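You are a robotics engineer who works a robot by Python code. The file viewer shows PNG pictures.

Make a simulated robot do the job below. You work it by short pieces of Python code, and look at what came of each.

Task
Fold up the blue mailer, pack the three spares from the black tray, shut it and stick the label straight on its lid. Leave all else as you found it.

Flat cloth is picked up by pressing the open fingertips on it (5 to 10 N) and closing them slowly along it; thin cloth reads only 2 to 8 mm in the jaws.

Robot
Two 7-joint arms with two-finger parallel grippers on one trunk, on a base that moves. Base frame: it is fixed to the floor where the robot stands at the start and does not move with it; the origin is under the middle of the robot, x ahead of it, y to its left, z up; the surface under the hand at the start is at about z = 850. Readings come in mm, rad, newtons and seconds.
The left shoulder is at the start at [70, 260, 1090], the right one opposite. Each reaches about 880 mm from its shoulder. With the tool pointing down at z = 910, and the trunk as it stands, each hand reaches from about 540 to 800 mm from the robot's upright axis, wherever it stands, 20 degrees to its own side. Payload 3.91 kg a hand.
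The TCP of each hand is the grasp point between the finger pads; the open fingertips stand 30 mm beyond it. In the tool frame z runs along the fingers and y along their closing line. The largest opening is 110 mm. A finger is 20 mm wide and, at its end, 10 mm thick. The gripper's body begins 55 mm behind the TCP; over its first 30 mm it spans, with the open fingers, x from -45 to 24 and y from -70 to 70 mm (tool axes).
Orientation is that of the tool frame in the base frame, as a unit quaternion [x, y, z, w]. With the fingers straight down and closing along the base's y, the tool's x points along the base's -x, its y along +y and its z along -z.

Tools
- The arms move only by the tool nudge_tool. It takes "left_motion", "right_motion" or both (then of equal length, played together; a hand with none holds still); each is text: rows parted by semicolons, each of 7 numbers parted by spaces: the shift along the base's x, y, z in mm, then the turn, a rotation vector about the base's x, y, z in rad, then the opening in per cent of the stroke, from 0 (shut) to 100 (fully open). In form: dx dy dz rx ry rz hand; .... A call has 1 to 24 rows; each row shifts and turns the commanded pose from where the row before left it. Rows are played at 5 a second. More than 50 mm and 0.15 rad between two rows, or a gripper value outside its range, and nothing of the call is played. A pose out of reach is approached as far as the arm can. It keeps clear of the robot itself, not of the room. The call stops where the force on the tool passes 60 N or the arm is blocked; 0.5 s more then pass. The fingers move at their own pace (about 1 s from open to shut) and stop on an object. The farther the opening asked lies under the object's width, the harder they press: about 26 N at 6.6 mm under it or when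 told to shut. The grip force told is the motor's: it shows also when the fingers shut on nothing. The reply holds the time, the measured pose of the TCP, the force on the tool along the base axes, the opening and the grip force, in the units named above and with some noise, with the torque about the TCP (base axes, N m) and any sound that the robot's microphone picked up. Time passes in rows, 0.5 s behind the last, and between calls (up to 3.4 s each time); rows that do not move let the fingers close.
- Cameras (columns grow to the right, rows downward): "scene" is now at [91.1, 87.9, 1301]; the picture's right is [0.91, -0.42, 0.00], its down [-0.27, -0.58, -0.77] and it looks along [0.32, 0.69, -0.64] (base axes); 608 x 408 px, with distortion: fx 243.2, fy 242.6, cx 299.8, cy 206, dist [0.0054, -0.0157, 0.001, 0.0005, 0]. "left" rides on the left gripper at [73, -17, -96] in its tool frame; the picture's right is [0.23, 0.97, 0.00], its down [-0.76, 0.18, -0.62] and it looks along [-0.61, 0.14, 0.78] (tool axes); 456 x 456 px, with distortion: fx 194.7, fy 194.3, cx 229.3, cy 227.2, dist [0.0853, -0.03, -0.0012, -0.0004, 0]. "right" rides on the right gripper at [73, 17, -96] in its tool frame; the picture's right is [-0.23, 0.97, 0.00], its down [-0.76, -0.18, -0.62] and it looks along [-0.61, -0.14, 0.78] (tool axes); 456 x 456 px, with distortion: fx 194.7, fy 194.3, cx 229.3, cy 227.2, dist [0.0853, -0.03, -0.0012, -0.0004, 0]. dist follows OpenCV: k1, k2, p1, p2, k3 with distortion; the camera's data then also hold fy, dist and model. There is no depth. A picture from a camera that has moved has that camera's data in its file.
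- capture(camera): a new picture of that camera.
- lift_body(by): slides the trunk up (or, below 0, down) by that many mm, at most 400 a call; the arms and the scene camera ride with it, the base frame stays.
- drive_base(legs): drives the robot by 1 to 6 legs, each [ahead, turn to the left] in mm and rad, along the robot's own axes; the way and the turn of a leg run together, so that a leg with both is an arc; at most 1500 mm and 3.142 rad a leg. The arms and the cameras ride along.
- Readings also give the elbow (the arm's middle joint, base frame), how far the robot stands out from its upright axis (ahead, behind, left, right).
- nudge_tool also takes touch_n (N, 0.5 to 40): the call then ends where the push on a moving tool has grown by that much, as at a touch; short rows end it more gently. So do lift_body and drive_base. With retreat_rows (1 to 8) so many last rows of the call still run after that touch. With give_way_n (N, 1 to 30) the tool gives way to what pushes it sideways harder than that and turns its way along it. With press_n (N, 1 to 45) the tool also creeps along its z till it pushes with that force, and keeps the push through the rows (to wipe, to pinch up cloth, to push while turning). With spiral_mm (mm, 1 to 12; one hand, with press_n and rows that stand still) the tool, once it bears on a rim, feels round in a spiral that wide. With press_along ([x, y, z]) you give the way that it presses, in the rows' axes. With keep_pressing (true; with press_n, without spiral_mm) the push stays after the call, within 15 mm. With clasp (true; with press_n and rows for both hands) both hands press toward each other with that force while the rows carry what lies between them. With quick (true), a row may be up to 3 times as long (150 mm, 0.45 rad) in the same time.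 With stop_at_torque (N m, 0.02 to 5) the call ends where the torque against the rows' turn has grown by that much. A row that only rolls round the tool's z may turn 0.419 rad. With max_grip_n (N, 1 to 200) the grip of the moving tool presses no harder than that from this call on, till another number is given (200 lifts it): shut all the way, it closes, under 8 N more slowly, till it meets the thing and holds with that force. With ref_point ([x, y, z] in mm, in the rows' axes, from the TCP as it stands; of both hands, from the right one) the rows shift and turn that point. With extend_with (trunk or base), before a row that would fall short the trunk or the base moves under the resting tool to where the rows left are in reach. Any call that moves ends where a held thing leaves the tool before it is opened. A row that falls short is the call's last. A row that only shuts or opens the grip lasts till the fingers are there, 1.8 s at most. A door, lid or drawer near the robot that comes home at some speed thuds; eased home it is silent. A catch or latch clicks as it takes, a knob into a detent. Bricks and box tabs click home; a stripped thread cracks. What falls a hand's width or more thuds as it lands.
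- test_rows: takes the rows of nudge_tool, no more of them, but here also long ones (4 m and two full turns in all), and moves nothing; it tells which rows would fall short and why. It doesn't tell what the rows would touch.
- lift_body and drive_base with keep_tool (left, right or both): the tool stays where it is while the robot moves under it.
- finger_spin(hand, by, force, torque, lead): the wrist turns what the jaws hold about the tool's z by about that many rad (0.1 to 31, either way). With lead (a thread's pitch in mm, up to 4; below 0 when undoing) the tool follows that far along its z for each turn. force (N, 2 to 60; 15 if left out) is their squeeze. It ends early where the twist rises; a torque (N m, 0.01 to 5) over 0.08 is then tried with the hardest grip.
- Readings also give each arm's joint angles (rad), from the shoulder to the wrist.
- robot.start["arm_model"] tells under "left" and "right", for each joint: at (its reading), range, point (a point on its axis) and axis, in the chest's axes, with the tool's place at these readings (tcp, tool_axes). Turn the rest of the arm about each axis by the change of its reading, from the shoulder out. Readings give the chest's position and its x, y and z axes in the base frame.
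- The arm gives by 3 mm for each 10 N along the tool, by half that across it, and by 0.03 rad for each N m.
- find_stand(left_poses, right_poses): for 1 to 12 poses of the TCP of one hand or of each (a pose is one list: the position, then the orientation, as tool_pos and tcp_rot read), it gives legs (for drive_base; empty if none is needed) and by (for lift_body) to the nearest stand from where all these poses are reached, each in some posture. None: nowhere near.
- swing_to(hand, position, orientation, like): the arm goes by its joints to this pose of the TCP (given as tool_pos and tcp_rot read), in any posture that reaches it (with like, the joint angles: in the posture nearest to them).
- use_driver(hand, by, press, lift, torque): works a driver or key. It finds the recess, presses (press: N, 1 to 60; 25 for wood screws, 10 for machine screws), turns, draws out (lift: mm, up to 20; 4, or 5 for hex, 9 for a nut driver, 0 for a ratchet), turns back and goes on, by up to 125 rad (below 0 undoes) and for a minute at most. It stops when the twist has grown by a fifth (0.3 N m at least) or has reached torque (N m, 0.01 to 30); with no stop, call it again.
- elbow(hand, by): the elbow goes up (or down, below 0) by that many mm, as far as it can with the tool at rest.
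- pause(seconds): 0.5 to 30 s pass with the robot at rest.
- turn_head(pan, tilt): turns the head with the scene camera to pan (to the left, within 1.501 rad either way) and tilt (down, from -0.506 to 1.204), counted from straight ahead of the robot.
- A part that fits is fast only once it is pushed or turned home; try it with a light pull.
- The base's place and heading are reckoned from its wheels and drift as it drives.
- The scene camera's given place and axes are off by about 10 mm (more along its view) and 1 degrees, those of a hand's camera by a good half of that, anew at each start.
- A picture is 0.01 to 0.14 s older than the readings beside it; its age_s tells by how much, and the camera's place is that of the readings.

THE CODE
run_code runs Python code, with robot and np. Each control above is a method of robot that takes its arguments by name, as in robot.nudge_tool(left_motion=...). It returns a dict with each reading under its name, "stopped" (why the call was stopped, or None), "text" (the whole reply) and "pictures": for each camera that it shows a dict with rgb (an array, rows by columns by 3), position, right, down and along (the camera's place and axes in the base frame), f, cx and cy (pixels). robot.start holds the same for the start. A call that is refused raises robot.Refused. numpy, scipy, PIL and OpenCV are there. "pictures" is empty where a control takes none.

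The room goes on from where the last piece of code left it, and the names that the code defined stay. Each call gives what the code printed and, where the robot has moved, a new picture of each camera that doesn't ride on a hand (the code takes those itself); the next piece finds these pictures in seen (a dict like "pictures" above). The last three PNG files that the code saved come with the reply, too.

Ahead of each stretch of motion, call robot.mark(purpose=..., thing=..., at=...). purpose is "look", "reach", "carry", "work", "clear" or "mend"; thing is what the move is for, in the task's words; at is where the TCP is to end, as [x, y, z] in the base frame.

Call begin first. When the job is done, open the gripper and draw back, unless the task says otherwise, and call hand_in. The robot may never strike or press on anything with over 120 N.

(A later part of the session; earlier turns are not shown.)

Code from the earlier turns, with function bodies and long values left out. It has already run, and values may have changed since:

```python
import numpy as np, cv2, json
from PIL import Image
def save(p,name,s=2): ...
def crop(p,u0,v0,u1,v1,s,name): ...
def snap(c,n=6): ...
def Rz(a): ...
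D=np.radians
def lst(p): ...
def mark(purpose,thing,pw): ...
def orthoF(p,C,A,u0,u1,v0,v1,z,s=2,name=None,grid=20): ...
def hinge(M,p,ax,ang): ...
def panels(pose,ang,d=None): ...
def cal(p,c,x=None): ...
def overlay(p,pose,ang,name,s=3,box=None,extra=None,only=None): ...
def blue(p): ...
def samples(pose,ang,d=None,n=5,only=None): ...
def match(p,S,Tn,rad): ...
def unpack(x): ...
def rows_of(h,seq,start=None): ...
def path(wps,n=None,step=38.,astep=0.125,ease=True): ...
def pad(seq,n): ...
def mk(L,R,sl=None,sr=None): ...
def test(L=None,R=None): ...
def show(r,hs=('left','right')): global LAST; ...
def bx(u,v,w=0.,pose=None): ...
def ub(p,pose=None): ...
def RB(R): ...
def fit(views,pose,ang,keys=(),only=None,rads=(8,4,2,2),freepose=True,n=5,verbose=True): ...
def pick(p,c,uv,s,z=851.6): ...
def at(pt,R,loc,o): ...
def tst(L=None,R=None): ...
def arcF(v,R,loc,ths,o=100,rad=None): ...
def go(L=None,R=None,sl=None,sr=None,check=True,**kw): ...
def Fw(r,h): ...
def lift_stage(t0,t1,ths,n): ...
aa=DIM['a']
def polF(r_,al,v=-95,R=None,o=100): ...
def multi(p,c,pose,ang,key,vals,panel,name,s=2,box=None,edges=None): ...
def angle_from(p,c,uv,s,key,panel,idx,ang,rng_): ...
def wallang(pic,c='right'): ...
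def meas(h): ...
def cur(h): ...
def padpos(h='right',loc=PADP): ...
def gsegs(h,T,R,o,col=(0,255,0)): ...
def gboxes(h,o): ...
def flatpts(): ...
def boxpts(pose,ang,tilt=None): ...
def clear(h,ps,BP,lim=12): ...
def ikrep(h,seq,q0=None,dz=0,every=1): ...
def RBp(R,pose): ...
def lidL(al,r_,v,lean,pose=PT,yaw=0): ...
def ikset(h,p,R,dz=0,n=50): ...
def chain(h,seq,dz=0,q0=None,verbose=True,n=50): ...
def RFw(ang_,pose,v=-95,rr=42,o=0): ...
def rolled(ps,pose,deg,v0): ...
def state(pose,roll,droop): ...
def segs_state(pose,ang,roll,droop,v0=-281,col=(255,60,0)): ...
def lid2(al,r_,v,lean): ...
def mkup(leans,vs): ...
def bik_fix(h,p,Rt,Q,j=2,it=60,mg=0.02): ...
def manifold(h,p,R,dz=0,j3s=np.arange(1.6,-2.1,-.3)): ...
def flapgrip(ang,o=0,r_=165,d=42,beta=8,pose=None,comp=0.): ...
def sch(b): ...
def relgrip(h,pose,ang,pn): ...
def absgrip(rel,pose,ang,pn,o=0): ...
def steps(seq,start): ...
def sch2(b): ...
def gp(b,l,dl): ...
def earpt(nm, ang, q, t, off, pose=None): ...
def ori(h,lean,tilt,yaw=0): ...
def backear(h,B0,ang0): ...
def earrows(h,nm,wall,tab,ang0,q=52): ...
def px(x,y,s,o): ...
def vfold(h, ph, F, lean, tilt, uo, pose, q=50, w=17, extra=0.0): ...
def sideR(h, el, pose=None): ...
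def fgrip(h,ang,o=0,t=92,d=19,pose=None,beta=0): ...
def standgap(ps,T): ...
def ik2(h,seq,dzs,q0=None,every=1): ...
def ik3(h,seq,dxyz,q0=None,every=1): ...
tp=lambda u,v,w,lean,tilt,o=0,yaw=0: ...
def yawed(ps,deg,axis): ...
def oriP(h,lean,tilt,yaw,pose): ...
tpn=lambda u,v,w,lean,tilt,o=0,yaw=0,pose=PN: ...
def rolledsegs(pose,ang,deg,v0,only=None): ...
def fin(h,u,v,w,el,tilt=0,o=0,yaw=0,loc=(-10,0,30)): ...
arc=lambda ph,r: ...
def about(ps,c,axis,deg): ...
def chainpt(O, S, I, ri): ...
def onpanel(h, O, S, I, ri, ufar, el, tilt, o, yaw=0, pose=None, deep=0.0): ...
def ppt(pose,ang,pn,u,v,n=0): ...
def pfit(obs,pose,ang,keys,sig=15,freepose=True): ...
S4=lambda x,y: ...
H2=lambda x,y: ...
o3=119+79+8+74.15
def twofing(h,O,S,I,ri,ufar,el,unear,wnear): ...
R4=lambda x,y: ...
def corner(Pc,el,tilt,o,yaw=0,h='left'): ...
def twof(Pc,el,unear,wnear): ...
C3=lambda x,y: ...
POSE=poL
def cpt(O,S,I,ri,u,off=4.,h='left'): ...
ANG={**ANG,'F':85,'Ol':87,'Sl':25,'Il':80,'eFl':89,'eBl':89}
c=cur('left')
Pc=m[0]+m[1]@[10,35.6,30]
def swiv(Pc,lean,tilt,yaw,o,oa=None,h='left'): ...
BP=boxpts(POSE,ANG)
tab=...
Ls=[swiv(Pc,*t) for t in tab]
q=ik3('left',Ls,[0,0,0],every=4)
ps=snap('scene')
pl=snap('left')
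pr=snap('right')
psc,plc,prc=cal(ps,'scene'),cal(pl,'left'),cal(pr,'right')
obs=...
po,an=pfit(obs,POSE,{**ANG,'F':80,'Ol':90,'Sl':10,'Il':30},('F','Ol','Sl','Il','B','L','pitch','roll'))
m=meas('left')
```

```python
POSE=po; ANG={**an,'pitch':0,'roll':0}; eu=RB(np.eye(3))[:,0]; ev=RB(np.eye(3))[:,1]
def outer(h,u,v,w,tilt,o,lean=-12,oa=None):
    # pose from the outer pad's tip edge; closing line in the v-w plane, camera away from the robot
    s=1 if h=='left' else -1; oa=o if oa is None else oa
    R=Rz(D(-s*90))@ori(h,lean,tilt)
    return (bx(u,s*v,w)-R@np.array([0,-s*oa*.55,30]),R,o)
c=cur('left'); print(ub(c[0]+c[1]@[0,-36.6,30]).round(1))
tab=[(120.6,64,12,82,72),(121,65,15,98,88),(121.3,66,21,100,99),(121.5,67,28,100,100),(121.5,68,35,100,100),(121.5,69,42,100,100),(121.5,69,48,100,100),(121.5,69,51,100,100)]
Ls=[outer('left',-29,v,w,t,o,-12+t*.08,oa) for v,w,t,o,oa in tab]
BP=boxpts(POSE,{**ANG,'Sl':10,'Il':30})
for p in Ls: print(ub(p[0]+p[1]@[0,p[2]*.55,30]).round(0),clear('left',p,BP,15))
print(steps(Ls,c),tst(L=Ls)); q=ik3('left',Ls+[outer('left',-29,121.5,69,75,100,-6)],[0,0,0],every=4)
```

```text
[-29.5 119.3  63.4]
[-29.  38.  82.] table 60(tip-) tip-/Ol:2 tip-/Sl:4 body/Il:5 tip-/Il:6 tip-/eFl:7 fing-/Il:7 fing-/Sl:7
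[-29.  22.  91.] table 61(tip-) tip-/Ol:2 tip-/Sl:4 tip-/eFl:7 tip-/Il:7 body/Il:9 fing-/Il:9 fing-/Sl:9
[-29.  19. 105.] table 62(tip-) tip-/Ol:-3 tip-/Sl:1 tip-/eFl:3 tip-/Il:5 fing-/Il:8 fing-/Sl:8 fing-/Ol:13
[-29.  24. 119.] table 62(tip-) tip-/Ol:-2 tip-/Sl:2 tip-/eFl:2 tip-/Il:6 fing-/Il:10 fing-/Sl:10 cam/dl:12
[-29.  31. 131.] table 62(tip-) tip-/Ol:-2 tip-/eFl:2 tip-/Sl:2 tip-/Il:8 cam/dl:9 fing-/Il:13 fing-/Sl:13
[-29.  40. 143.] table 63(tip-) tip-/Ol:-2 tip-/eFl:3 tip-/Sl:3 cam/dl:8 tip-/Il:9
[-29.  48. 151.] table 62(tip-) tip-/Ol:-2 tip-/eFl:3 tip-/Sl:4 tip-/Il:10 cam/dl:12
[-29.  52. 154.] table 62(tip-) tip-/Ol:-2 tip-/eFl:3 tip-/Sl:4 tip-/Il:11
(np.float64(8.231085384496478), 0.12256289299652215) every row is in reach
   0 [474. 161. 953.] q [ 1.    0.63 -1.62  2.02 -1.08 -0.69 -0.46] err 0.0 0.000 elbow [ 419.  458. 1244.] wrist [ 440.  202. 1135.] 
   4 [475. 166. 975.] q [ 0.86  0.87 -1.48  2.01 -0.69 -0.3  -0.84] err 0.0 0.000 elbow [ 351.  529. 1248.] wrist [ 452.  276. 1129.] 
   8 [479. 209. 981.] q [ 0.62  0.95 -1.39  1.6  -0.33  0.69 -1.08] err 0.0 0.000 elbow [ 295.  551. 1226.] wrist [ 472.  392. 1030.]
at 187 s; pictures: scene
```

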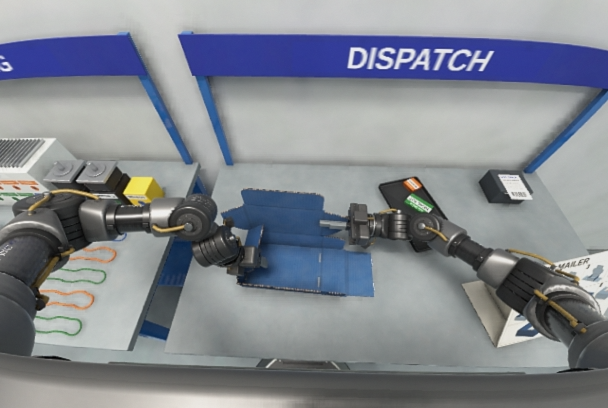

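```python
tab=[(120.6,64,12,82,70),(121,65,15,98,84),(121.3,66,21,100,97),(121.5,67,28,100,100),(121.5,68,35,100,100),(121.5,69,42,100,100),(121.5,69,49,100,100),(121.5,69,55,100,100),(121.5,69,58,100,100)]
Ls=[outer('left',-29,v,w,t,o,-12,oa) for v,w,t,o,oa in tab]
mark('mend','left inner wall of the mailer (get over it again)',Ls[-1][0])
r=go(L=Ls)
ps=snap('scene'); pl=snap('left'); pr=snap('right')
psc,plc,prc=cal(ps,'scene'),cal(pl,'left'),cal(pr,'right')
A9={**ANG,'Sl':8,'Il':28}
overlay(plc,POSE,A9,'l.png',2); overlay(psc,POSE,A9,'s.png',4,box=(170,140,420,320)); overlay(prc,POSE,A9,'r.png',4,box=(160,0,420,160))
```

```text
t 189.3 stopped: None chest z 1421.1
  L [476.5 190.  982.6] z [ 0.154 -0.842 -0.517] y [-0.036 -0.528  0.849] F [-1.   0.8  1.6] M [ 0.06  0.05 -0.03] op 109.7 0.3 q [ 0.65  1.   -1.4   1.87 -0.35  0.18 -1.03]
  R [ 569.6  -66.1 1022.1] z [0.057 0.998 0.01 ] y [-0.998  0.057 -0.03 ] F [ 1.2 -1.9 13. ] M [-0.23  0.01  0.03] op 2.5 26.1 q [ 0.58  0.54 -1.06  1.33 -0.53  0.73  0.45]
  >> left joints allow a turn about the tool's z of: [2.094, -4.189]
at 189 s; pictures: scene, l.png, s.png, r.png
```

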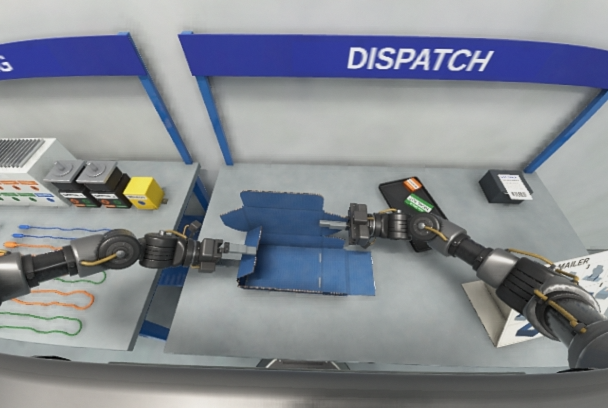

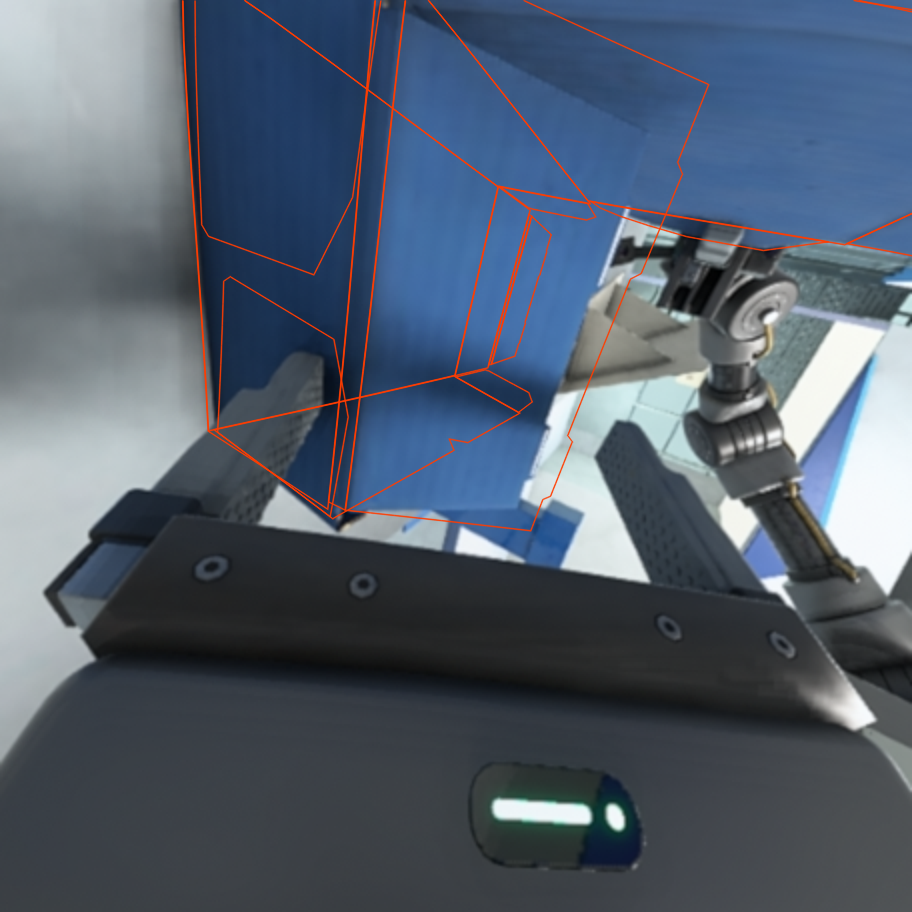

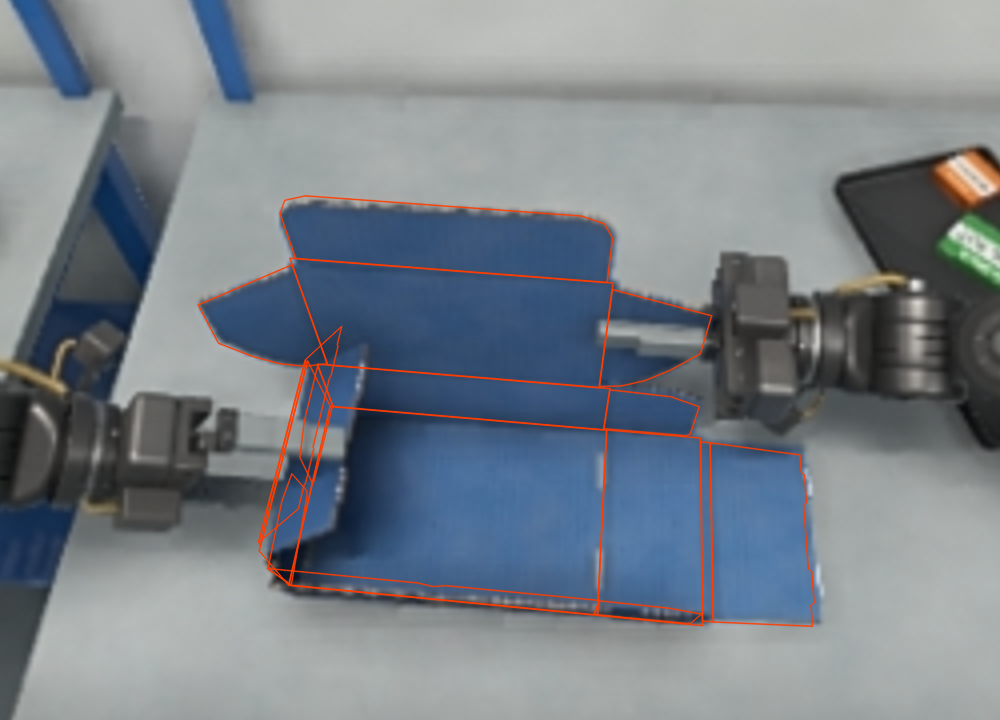

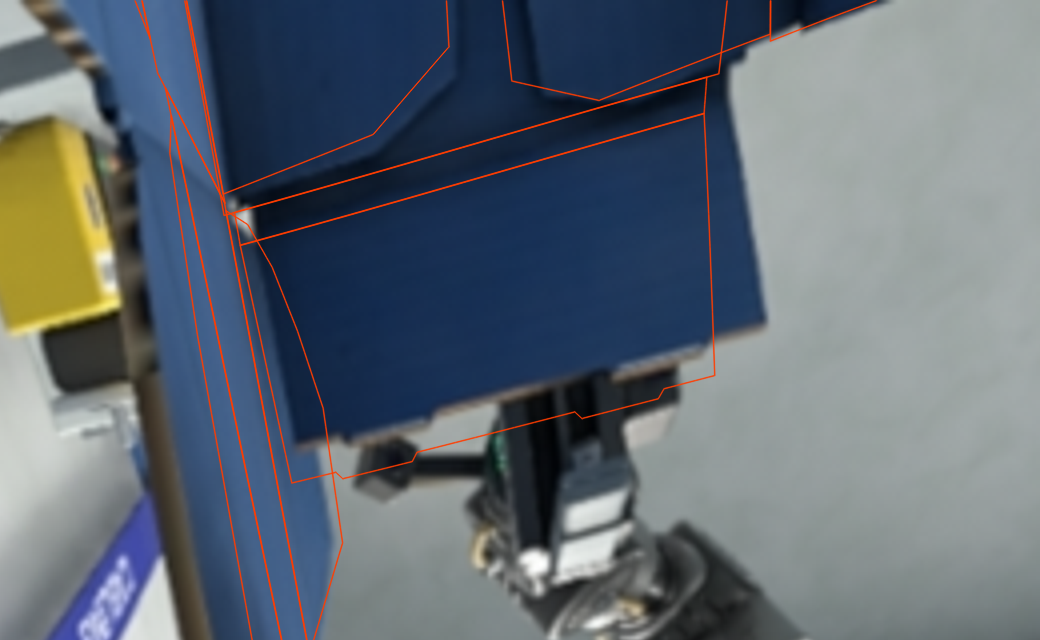

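```python
obsL=[(plc,H2(647,132),'Il',(69.5,o3)),(plc,H2(519,508),'Il',(-69.5,o3)),(plc,H2(627,208),'Il',(52,o3+2.5)),(plc,H2(598,293),'Il',(28,o3+2.5)),(plc,H2(212,433),'base',(-aa,120.4)),(plc,H2(352,513),'Il',(-73.5,206)),(plc,H2(413,16),'Il',(73.5,206))]
obs=obsL+[(psc,S4(804,447),'Ir',(69.5,-o3)),(psc,S4(819,622),'Ir',(-69.5,-o3)),(psc,S4(599,470),'base',(39,-112.5)),(psc,S4(599,568),'base',(-39,-112.5)),(prc,R4(295,447),'Il',(69.5,o3)),(prc,R4(766,324),'Il',(-69.5,o3)),(psc,S4(610,388),'B',(aa+76.5,-116.5)),(psc,S4(614,282),'L',(aa+76.5+150,-108)),(psc,S4(366,346),'Il',(69.5,o3)),(psc,S4(334,529),'Il',(-69.5,o3)),(prc,R4(729,66),'Ol',(-73.5,198)),(prc,R4(254,209),'Ol',(73.5,198)),(prc,R4(801,28),'F',(-aa-76,116.5)),(psc,S4(270,583),'F',(-aa-76,116.5))]
po,an=pfit(obs,POSE,{**ANG,'Sl':10,'Il':38},('F','Ol','Sl','Il','B','L'))
poL,anL=pfit(obsL,po,an,('Ol','Sl','Il'))
m=meas('left')
for p_ in (po,poL): print('inner pad',ub(m[0]+m[1]@[0,55,30],p_).round(1),'outer pad',ub(m[0]+m[1]@[0,-55,30],p_).round(1))
print(chainpt(an['Ol'],an['Sl'],an['Il'],0),chainpt(an['Ol'],an['Sl'],an['Il'],76.6))
overlay(plc,poL,anL,'l.png',2)
```

```text
pfit [497.8  68.8 851.5] yaw -2.73 {'F': 81.2, 'Ol': 86.1, 'Sl': 40.6, 'Il': 9.9, 'B': 89.3, 'L': 1.3} res [2.5 1.9 1.2 2.9 4.6 1.  5.1 1.8 0.8 0.8 1.  2.2 2.6 0.1 0.  0.7 0.6 1.6 0.7 1.  1. ]
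pfit [496.9  69.2 851.5] yaw -2.94 {'Ol': 86.5, 'Sl': 50.3, 'Il': -1.1} res [4.4 1.9 1.6 1.7 5.2 0.9 1.4]
inner pad [-21.8  66.  162.3] outer pad [-20.6 124.1  68.9]
inner pad [-21.1  65.5 162.3] outer pad [-20.1 123.7  68.9]
(array([119.645,  85.235]), array([0.688, 0.725])) (array([ 64.08 , 137.961]), array([0.688, 0.725]))
at 189 s; pictures: l.png
```

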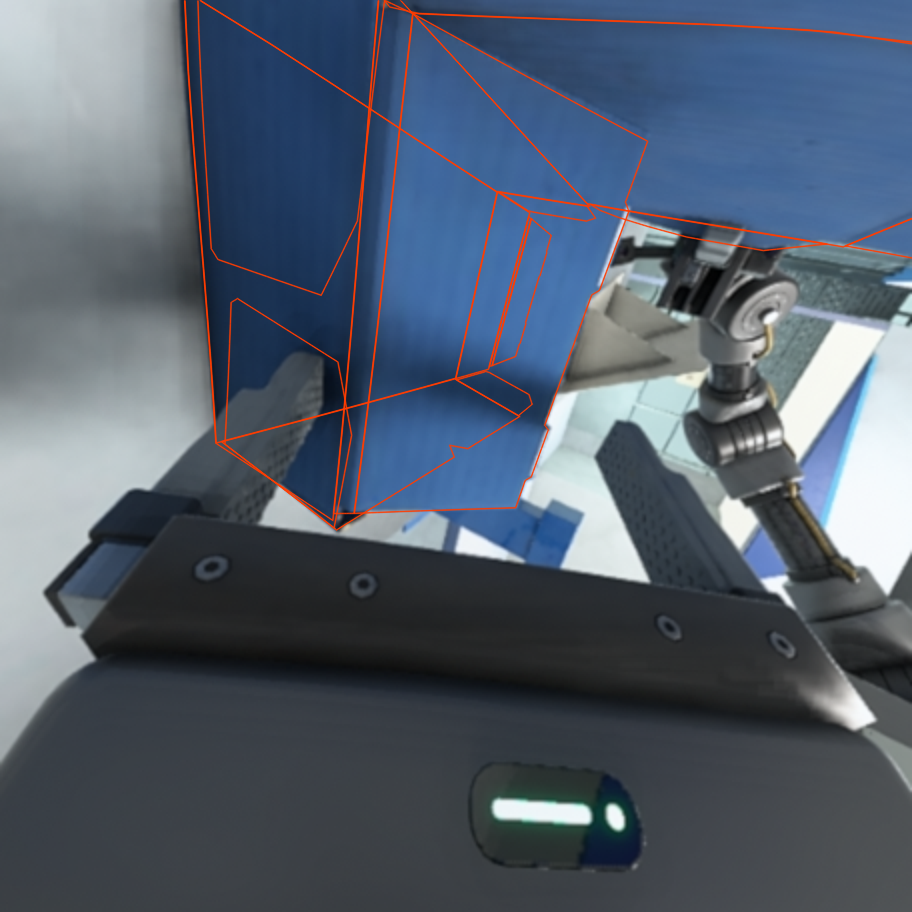

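```python
POSE=(po+poL)/2; ANG={**an,'Sl':15,'Il':35}; eu=RB(np.eye(3))[:,0]; ev=RB(np.eye(3))[:,1]
def vrows(h,u,tab,o0,lean=-12,lag=0.6):
    # tab rows: alpha, I-hinge v, w, ri, stand-off, tilt, outer pad v
    out=[]; prev=o0
    for al,iv,iw,ri,off,t,vo in tab:
        a=D(al); Pi=np.array([iv,iw])+ri*np.array([np.cos(a),np.sin(a)])+off*np.array([np.sin(a),-np.cos(a)])
        gap=(vo-Pi[0])/np.cos(D(t)); wo=Pi[1]-gap*np.sin(D(t)); o=gap/1.1
        out.append(outer(h,u,vo,wo,t,o,lean,o*(1-lag)+prev*lag)); prev=o
        print(al,Pi.round(0),'outer w %.0f gap %.1f'%(wo,gap))
    return out
tab=[(136,119.6,85.2,79,18,60,123.7),(136,119.6,85.2,64,14,60.5,123.5),(137,119,85.3,54,7,59,123),(142,118,85.4,52,2.5,53.5,122),(152,116.5,85.4,52,2,46,121),(163,115.5,85.2,52,2,38.5,120.4),(175,114.5,84.8,52,2,31,120),(188,114,84.3,53,2,24,120),(201,113.5,83.6,54,2,18,120),(214,113,83,55,2,13,120),(226,112.5,82,56,2,9,120),(237,112,81.5,57,2,6,120),(245,112,81,58,2,4,120),(245,112,81,58,2,4,120)]
Ls=vrows('left',-20.5,tab,100)
c=cur('left'); print(steps(Ls,c),tst(L=Ls))
for p,t in list(zip(Ls,tab))[::3]: print(clear('left',p,boxpts(POSE,{**ANG,'Ol':90,'Sl':(t[0]-90)*.35,'Il':(t[0]-90)*.65}),12))
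```

```text
136 [ 75. 153.] outer w 69 gap 96.8
136 [ 83. 140.] outer w 69 gap 81.7
137 [ 84. 127.] outer w 63 gap 75.2
142 [ 79. 119.] outer w 61 gap 73.0
152 [ 72. 112.] outer w 60 gap 71.2
163 [ 66. 102.] outer w 59 gap 69.1
175 [63. 91.] outer w 57 gap 66.6
188 [61. 79.] outer w 53 gap 64.3
201 [62. 66.] outer w 47 gap 60.6
214 [66. 54.] outer w 42 gap 55.1
226 [72. 43.] outer w 36 gap 48.4
237 [79. 35.] outer w 31 gap 40.9
245 [86. 29.] outer w 27 gap 34.4
245 [86. 29.] outer w 27 gap 34.4
(np.float64(10.853230700957393), 0.13089969389957473) every row is in reach
table 64(tip-) tip-/Ol:1 tip-/eFl:2 tip-/Sl:5
table 53(tip-) tip+/Il:0 tip-/Ol:0 tip-/eFl:2
table 52(tip-) tip+/Il:-1 tip-/Ol:-1 tip-/eFl:0 cam/dl:3 tip-/Sl:10
table 39(tip-) tip-/Ol:-1 tip-/eFl:-0 tip+/Il:-0 fing-/Ol:4 fing-/eFl:6 fing-/Sl:6 tip-/Sl:8
table 26(tip-) tip-/Ol:-2 tip-/eFl:-1 fing-/Ol:-0 fing-/eFl:1 fing-/Sl:1 tip+/Il:2 fing-/Il:8
at 189 s; pictures: scene
```

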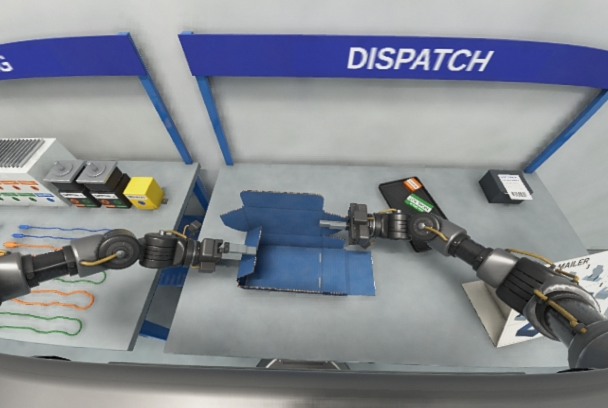

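```python
def vrows(h,u,tab,o0,lean=-12,lag=0.6,verbose=False):
    out=[]; prev=o0
    for i,(al,iv,iw,ri,off,t,vo) in enumerate(tab):
        a=D(al); Pi=np.array([iv,iw])+ri*np.array([np.cos(a),np.sin(a)])+off*np.array([np.sin(a),-np.cos(a)])
        gap=(vo-Pi[0])/np.cos(D(t)); wo=Pi[1]-gap*np.sin(D(t)); o=gap/1.1
        if abs(o-prev)<3: o=prev if abs(o-prev)<1.6 else prev+3*np.sign(o-prev)
        out.append(outer(h,u,vo,wo,t,o,np.broadcast_to(lean,len(tab))[i],o*(1-lag)+prev*lag)); prev=o
        if verbose: print(al,Pi.round(0),'outer w %.0f gap %.1f'%(wo,o*1.1))
    return out
Ls=vrows('left',-20.5,tab,100,lean=np.r_[-12.5,-13.5,-14.5,[-15]*11])
print(steps(Ls,c),[round(p[2]) for p in Ls])
mark('work','left inner wall of the mailer (roll it over)',Ls[-1][0])
r=go(L=Ls)
ps=snap('scene'); pl=snap('left'); pr=snap('right')
psc,plc,prc=cal(ps,'scene'),cal(pl,'left'),cal(pr,'right')
A9={**ANG,'Ol':90,'Sl':60,'Il':95}
overlay(plc,POSE,A9,'l.png',2); crop(ps,170,140,420,320,4,'s.png'); save(pl,'l2.png')
```

```text
(np.float64(10.923653617635251), 0.13089969389957481) [88, 74, 68, 65, 65, 62, 59, 59, 55, 50, 44, 37, 31, 31]
t 192.5 stopped: None chest z 1420.4
  L [471.8 170.1 928.5] z [ 0.267 -0.1   -0.958] y [-0.043 -0.995  0.092] F [-4.5 -2.2 47.5] M [-0.47  0.14  0.08] op 42.7 24.1 q [ 0.93  0.58 -1.62  1.98 -1.14 -0.88 -0.43]
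  R [ 566.2  -66.4 1020.9] z [0.054 0.998 0.012] y [-0.998  0.054 -0.035] F [0.7 1.1 9.3] M [-0.16 -0.06  0.06] op 2.5 26.5 q [ 0.59  0.54 -1.06  1.33 -0.53  0.73  0.44]
  >> left joints allow a turn about the tool's z of: [2.793, -3.665]
at 196 s; pictures: scene, l.png, s.png, l2.png
```

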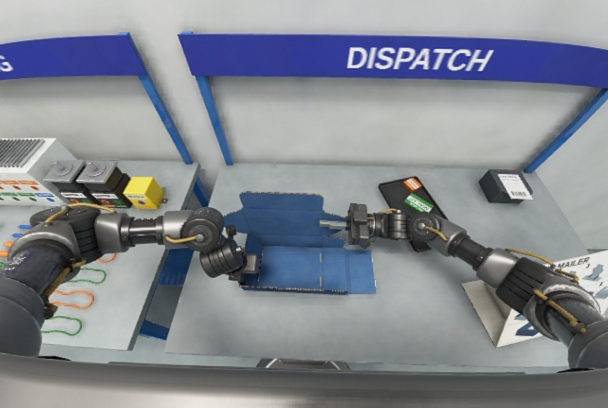

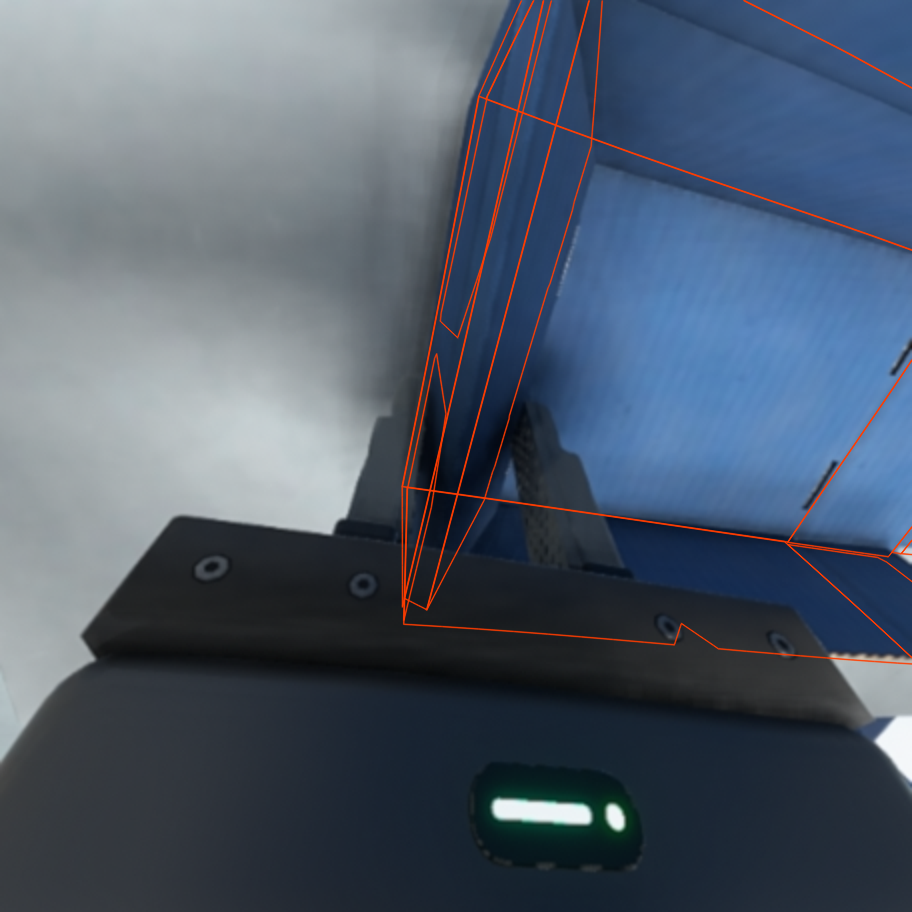

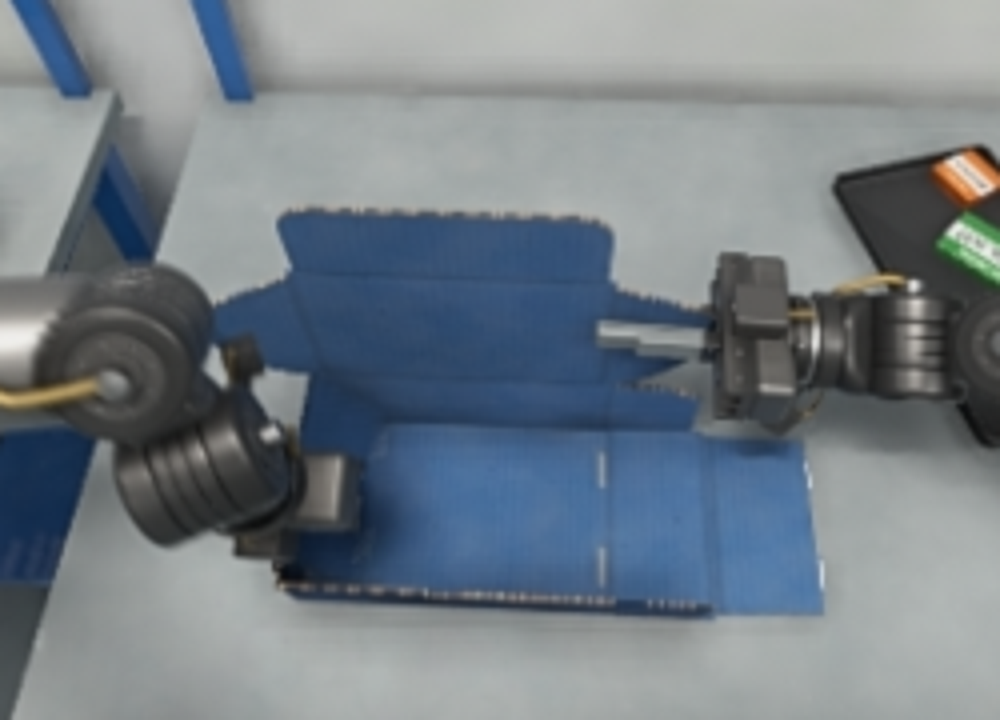

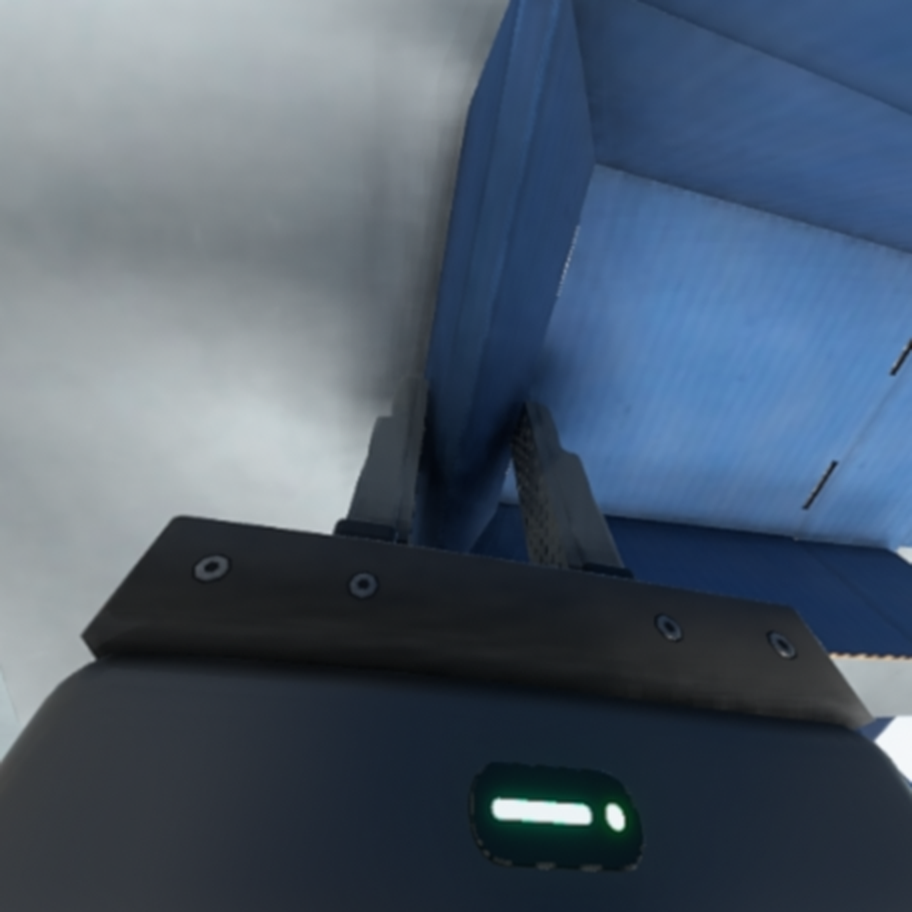

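```python
crop(pr,160,0,420,160,4,'r.png')
def enh(p,box,s,name,g=0.6,k=1.3):
    im=p['rgb'][box[1]:box[3],box[0]:box[2]].astype(float); im=np.clip((im/255)**g*255*k,0,255).astype(np.uint8); Image.fromarray(im).resize((im.shape[1]*s,im.shape[0]*s),Image.BICUBIC).save(name)
enh(pl,(180,0,340,290),4,'l.png'); enh(ps,(220,220,300,300),10,'s.png')
m=meas('left'); print('inner pad',ub(m[0]+m[1]@[0,21.3,30]).round(1),'outer pad',ub(m[0]+m[1]@[0,-21.3,30]).round(1),'cmd',ub(Ls[-1][0]).round(1),'meas',ub(m[0]).round(1))
print(LAST['text'])
```

```text
inner pad [-22.2  75.9  50.2] outer pad [-22.5 118.3  46.3] cmd [-28.3 104.9  57. ] meas [-30.5  99.7  77. ]
time_s: 192.5
left_tool_pos: [266.3, 734.8, 928.5]
left_tcp_rot: [0.979, 0.146, 0.142, 0.026]
left_contact_force: [-3.6, -3.5, 47.5]
left_moment: [-0.49, -0.02, 0.08]
left_opening: 42.7
left_finger_force: 24.1
left_joint angles: [0.927, 0.579, -1.618, 1.977, -1.145, -0.876, -0.429]
left_elbow: [124.5, 972.8, 1218.2]
right_tool_pos: [431.4, 541.0, 1020.9]
right_tcp_rot: [0.567, -0.415, -0.559, -0.44]
right_contact_force: [0.3, 1.3, 9.3]
right_moment: [-0.13, -0.11, 0.06]
right_opening: 2.5
right_finger_force: 26.5
right_joint angles: [0.586, 0.539, -1.061, 1.326, -0.531, 0.731, 0.445]
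right_elbow: [344.8, 126.5, 1147.7]
left joints allow a turn about the tool's z of: [2.793, -3.665]
trunk travel left (down, up): [-930.0, 10.0]
robot x, y, heading: [-48.4, 449.9, 0.325]
stands out: [541.0, 284.0, 504.0, 516.0]
chest position: [-56.0, 445.9, 1420.4]
chest axes: [[0.9468, 0.3217, 0.0045], [-0.3217, 0.9468, 0.0014], [-0.0038, -0.0028, 1.0]]
head pan, tilt: [0.051, 0.951]
at 196 s; pictures: r.png, l.png, s.png
```

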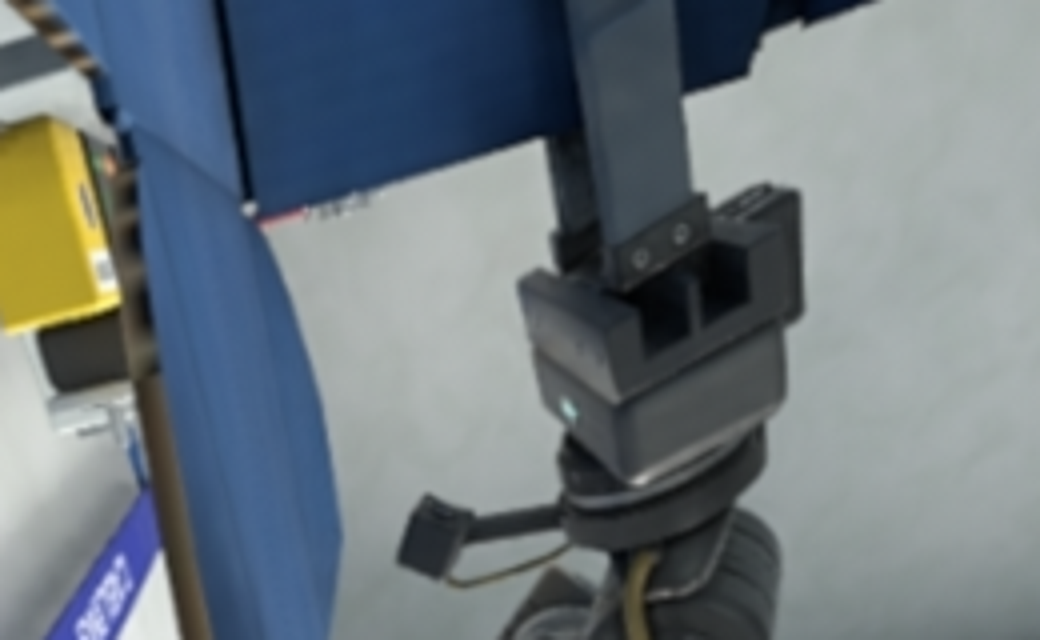

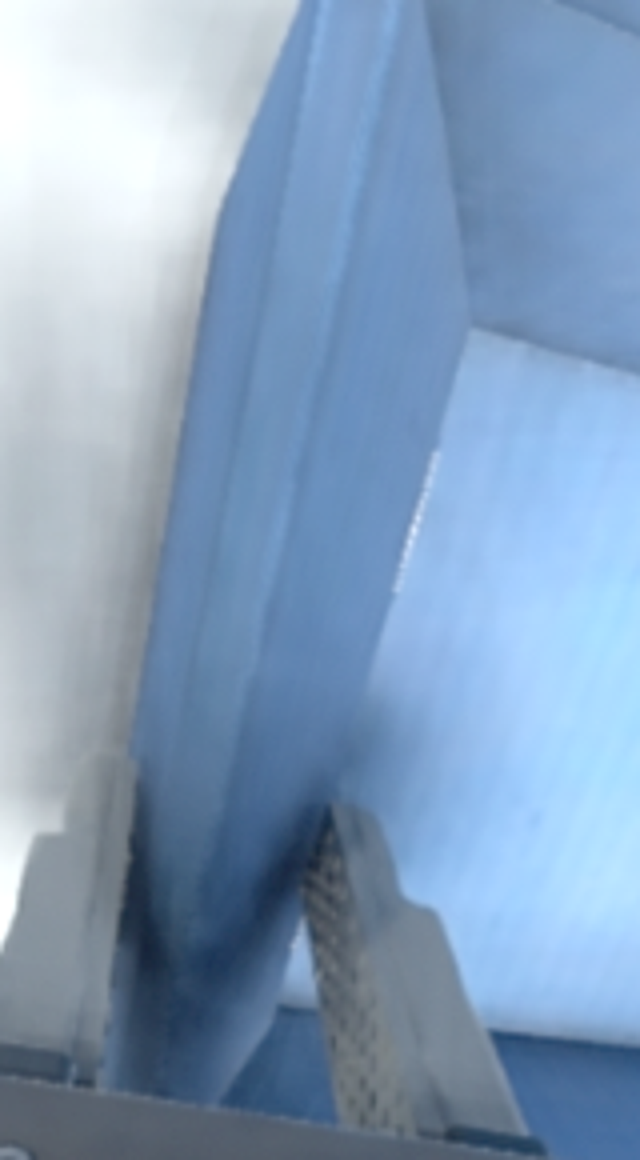

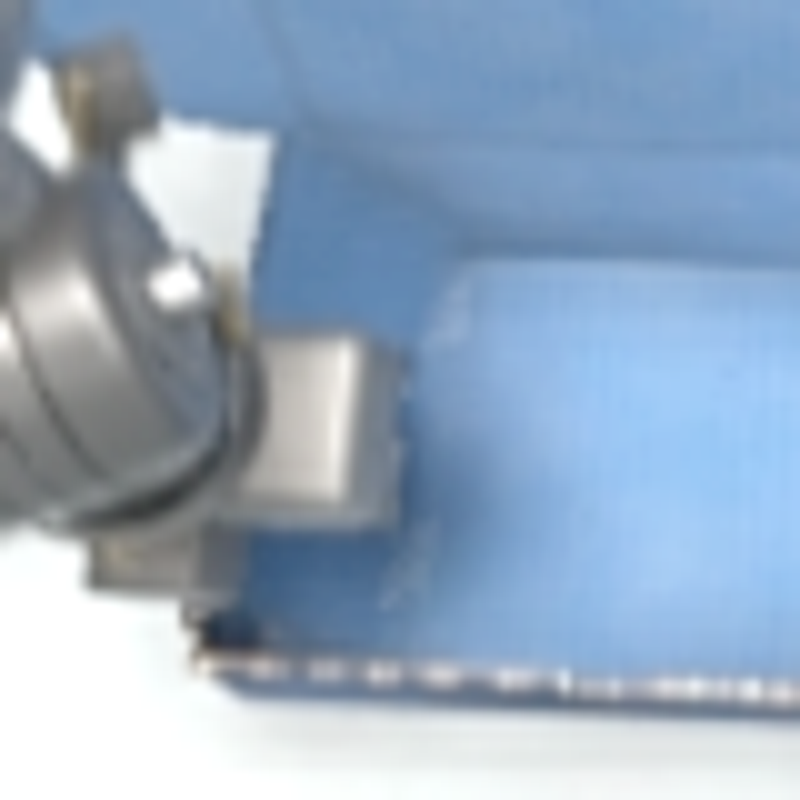

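```python
E4=lambda x,y:px(x,y,4,(180,0)); S10=lambda x,y:px(x,y,10,(220,220))
obs=[(plc,E4(470,325),'Il',(69.5,o3)),(plc,E4(280,1008),'Il',(-69.5,o3)),(plc,E4(437,452),'Il',(52,o3+2.5)),(plc,E4(397,592),'Il',(28,o3+2.5)),(plc,E4(221,205),'base',(aa,120.4)),(plc,H2(820,486),'base',(-39,-112.5)),
(psc,S4(804,441),'Ir',(69.5,-o3)),(psc,S4(823,613),'Ir',(-69.5,-o3)),(psc,S4(602,470),'base',(39,-112.5)),(psc,S4(602,567),'base',(-39,-112.5)),(psc,S10(455,310),'Il',(40,o3+1)),(psc,S10(410,570),'Il',(-40,o3+1)),(psc,S10(200,660),'F',(-aa-76,116.5)),(prc,R4(801,24),'F',(-aa-76,116.5)),(prc,R4(243,202),'B',(aa+76.5,116.5)),(psc,S4(610,385),'B',(aa+76.5,-116.5))]
po,an=pfit(obs,POSE,{**ANG,'Ol':90,'Sl':45,'Il':92,'F':85},('F','Ol','Sl','Il','B'),sig=30)
al=an['Ol']+an['Sl']+an['Il']; print(al,chainpt(an['Ol'],an['Sl'],an['Il'],0)[0],chainpt(an['Ol'],an['Sl'],an['Il'],76.6)[0])
print('inner pad',ub(m[0]+m[1]@[0,21.3,30],po).round(1),'outer pad',ub(m[0]+m[1]@[0,-21.3,30],po).round(1))
ex=[]
for S,col in((5,(255,0,0)),(45,(255,255,0)),(90,(0,255,0))):
    Pn=panels(po,{**an,'Ol':90,'Sl':S,'Il':al-90-S})
    for pn in('Sl','Il'): X=Pn[pn][1]; ex+=[(X[i],X[(i+1)%len(X)],col) for i in range(len(X))]
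overlay(prc,po,an,'r.png',7,box=(205,0,375,70),extra=ex,only=['F','B','Ol']); overlay(plc,po,an,'l.png',4,box=(180,0,340,290),extra=ex,only=['base'])
```

```text
pfit [496.7  67.3 851.5] yaw -1.25 {'F': 83.5, 'Ol': 98.7, 'Sl': 53.6, 'Il': 98.3, 'B': 89.0} res [1.2 0.8 0.9 1.  3.4 1.5 1.7 0.9 1.  1.3 3.7 1.9 1.7 1.4 1.4 0.2]
250.51984225604792 [99.961 81.813] [74.417  9.598]
inner pad [-19.4  78.2  50.2] outer pad [-18.5 120.6  46.3]
at 196 s; pictures: r.png, l.png
```

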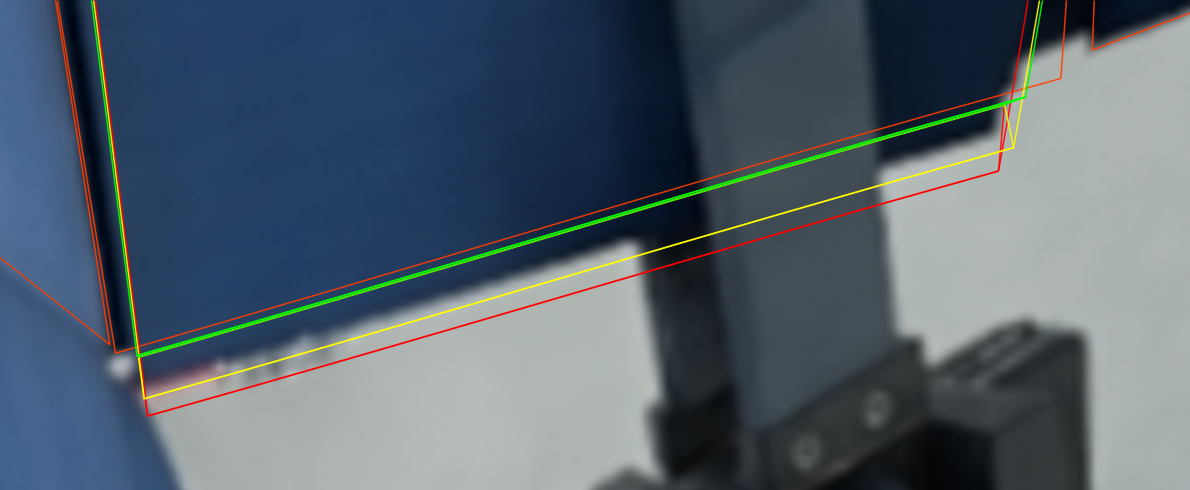

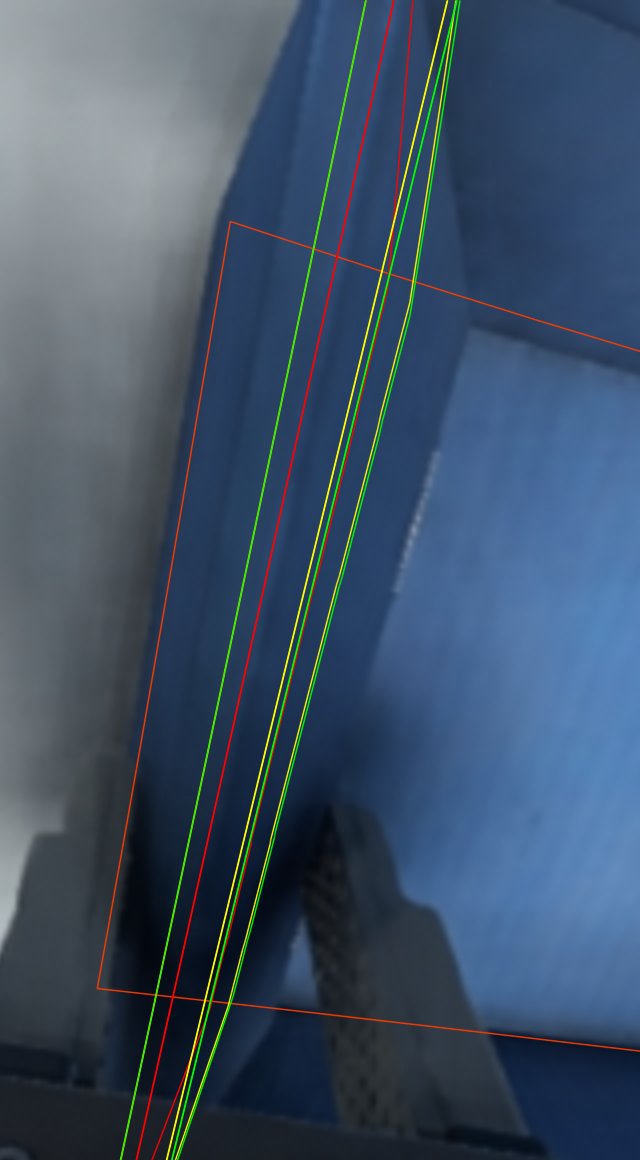

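```python
rc=robot.capture(camera='left'); print(rc['text'][:900])
pl=snap('left'); ps=snap('scene'); pr=snap('right'); psc,plc,prc=cal(ps,'scene'),cal(pl,'left'),cal(pr,'right')
print(ub(plc['position'],po))
enh(pl,(180,0,340,290),4,'l.png',0.8,1.5); enh(ps,(220,220,300,300),10,'s.png',0.8,1.3)
```

```text
taken
[ 21.724 137.504 174.704]
at 196 s; pictures: l.png, s.png
```

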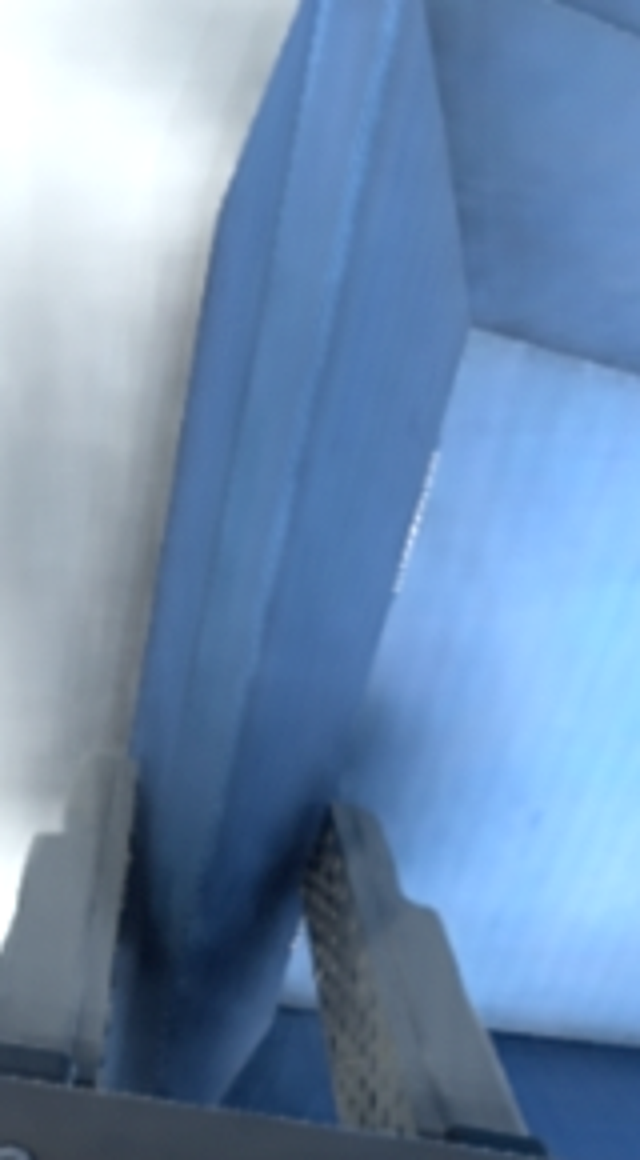

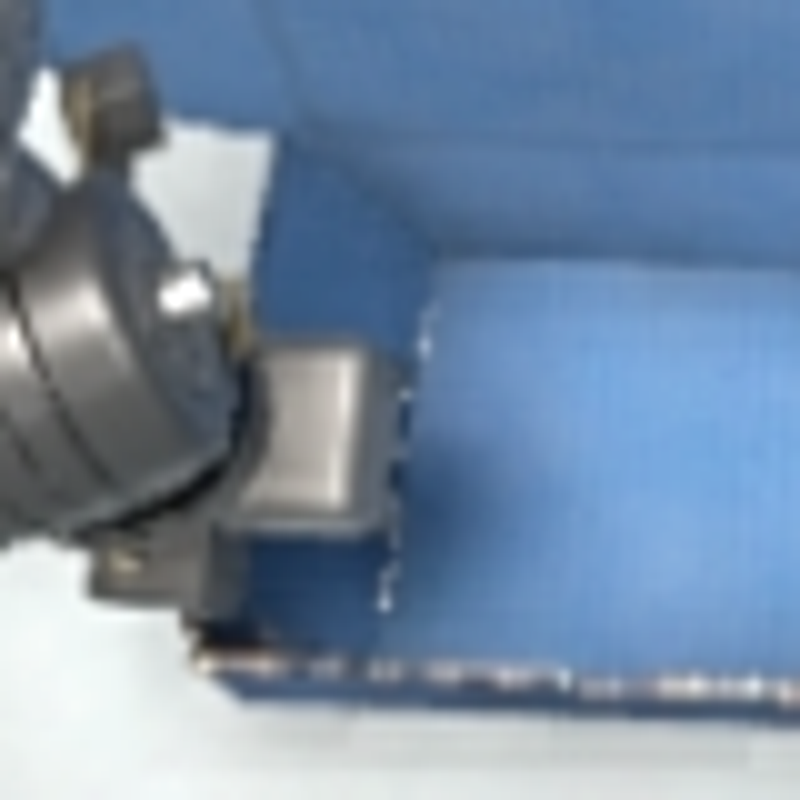

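```python
r=robot.pause(seconds=0.5); show(r)
m=meas('left'); g_=r['left_opening']/2
print('inner pad',ub(m[0]+m[1]@[0,g_,30],po).round(1),'outer pad',ub(m[0]+m[1]@[0,-g_,30],po).round(1),'cmd',ub(Ls[-1][0],po).round(1),'meas',ub(m[0],po).round(1))
pl=snap('left'); ps=snap('scene'); pr=snap('right'); psc,plc,prc=cal(ps,'scene'),cal(pl,'left'),cal(pr,'right')
enh(pl,(180,0,340,290),4,'l.png',0.8,1.5); enh(ps,(220,220,300,300),10,'s.png',0.8,1.3); enh(pr,(205,0,375,70),7,'r.png',0.8,1.3)
```

```text
t 196.8 stopped: None chest z 1420.4
  L [472.4 173.1 914. ] z [ 0.257 -0.081 -0.963] y [-0.044 -0.996  0.072] F [-1.5  0.4  8.6] M [-0.13 -0.03  0.04] op 35.4 3.2 q [ 0.91  0.57 -1.63  1.94 -1.13 -0.88 -0.46]
  R [ 569.3  -65.3 1021.2] z [0.053 0.999 0.011] y [-0.998  0.053 -0.026] F [-0.8 -2.6 11. ] M [-0.16  0.11  0.14] op 2.5 26.3 q [ 0.59  0.54 -1.06  1.33 -0.53  0.73  0.45]
inner pad [-19.2  85.4  34.9] outer pad [-18.4 120.7  32.3] cmd [-24.7 107.4  57. ] meas [-26.5 105.3  62.5]
at 197 s; pictures: scene, l.png, s.png, r.png
```

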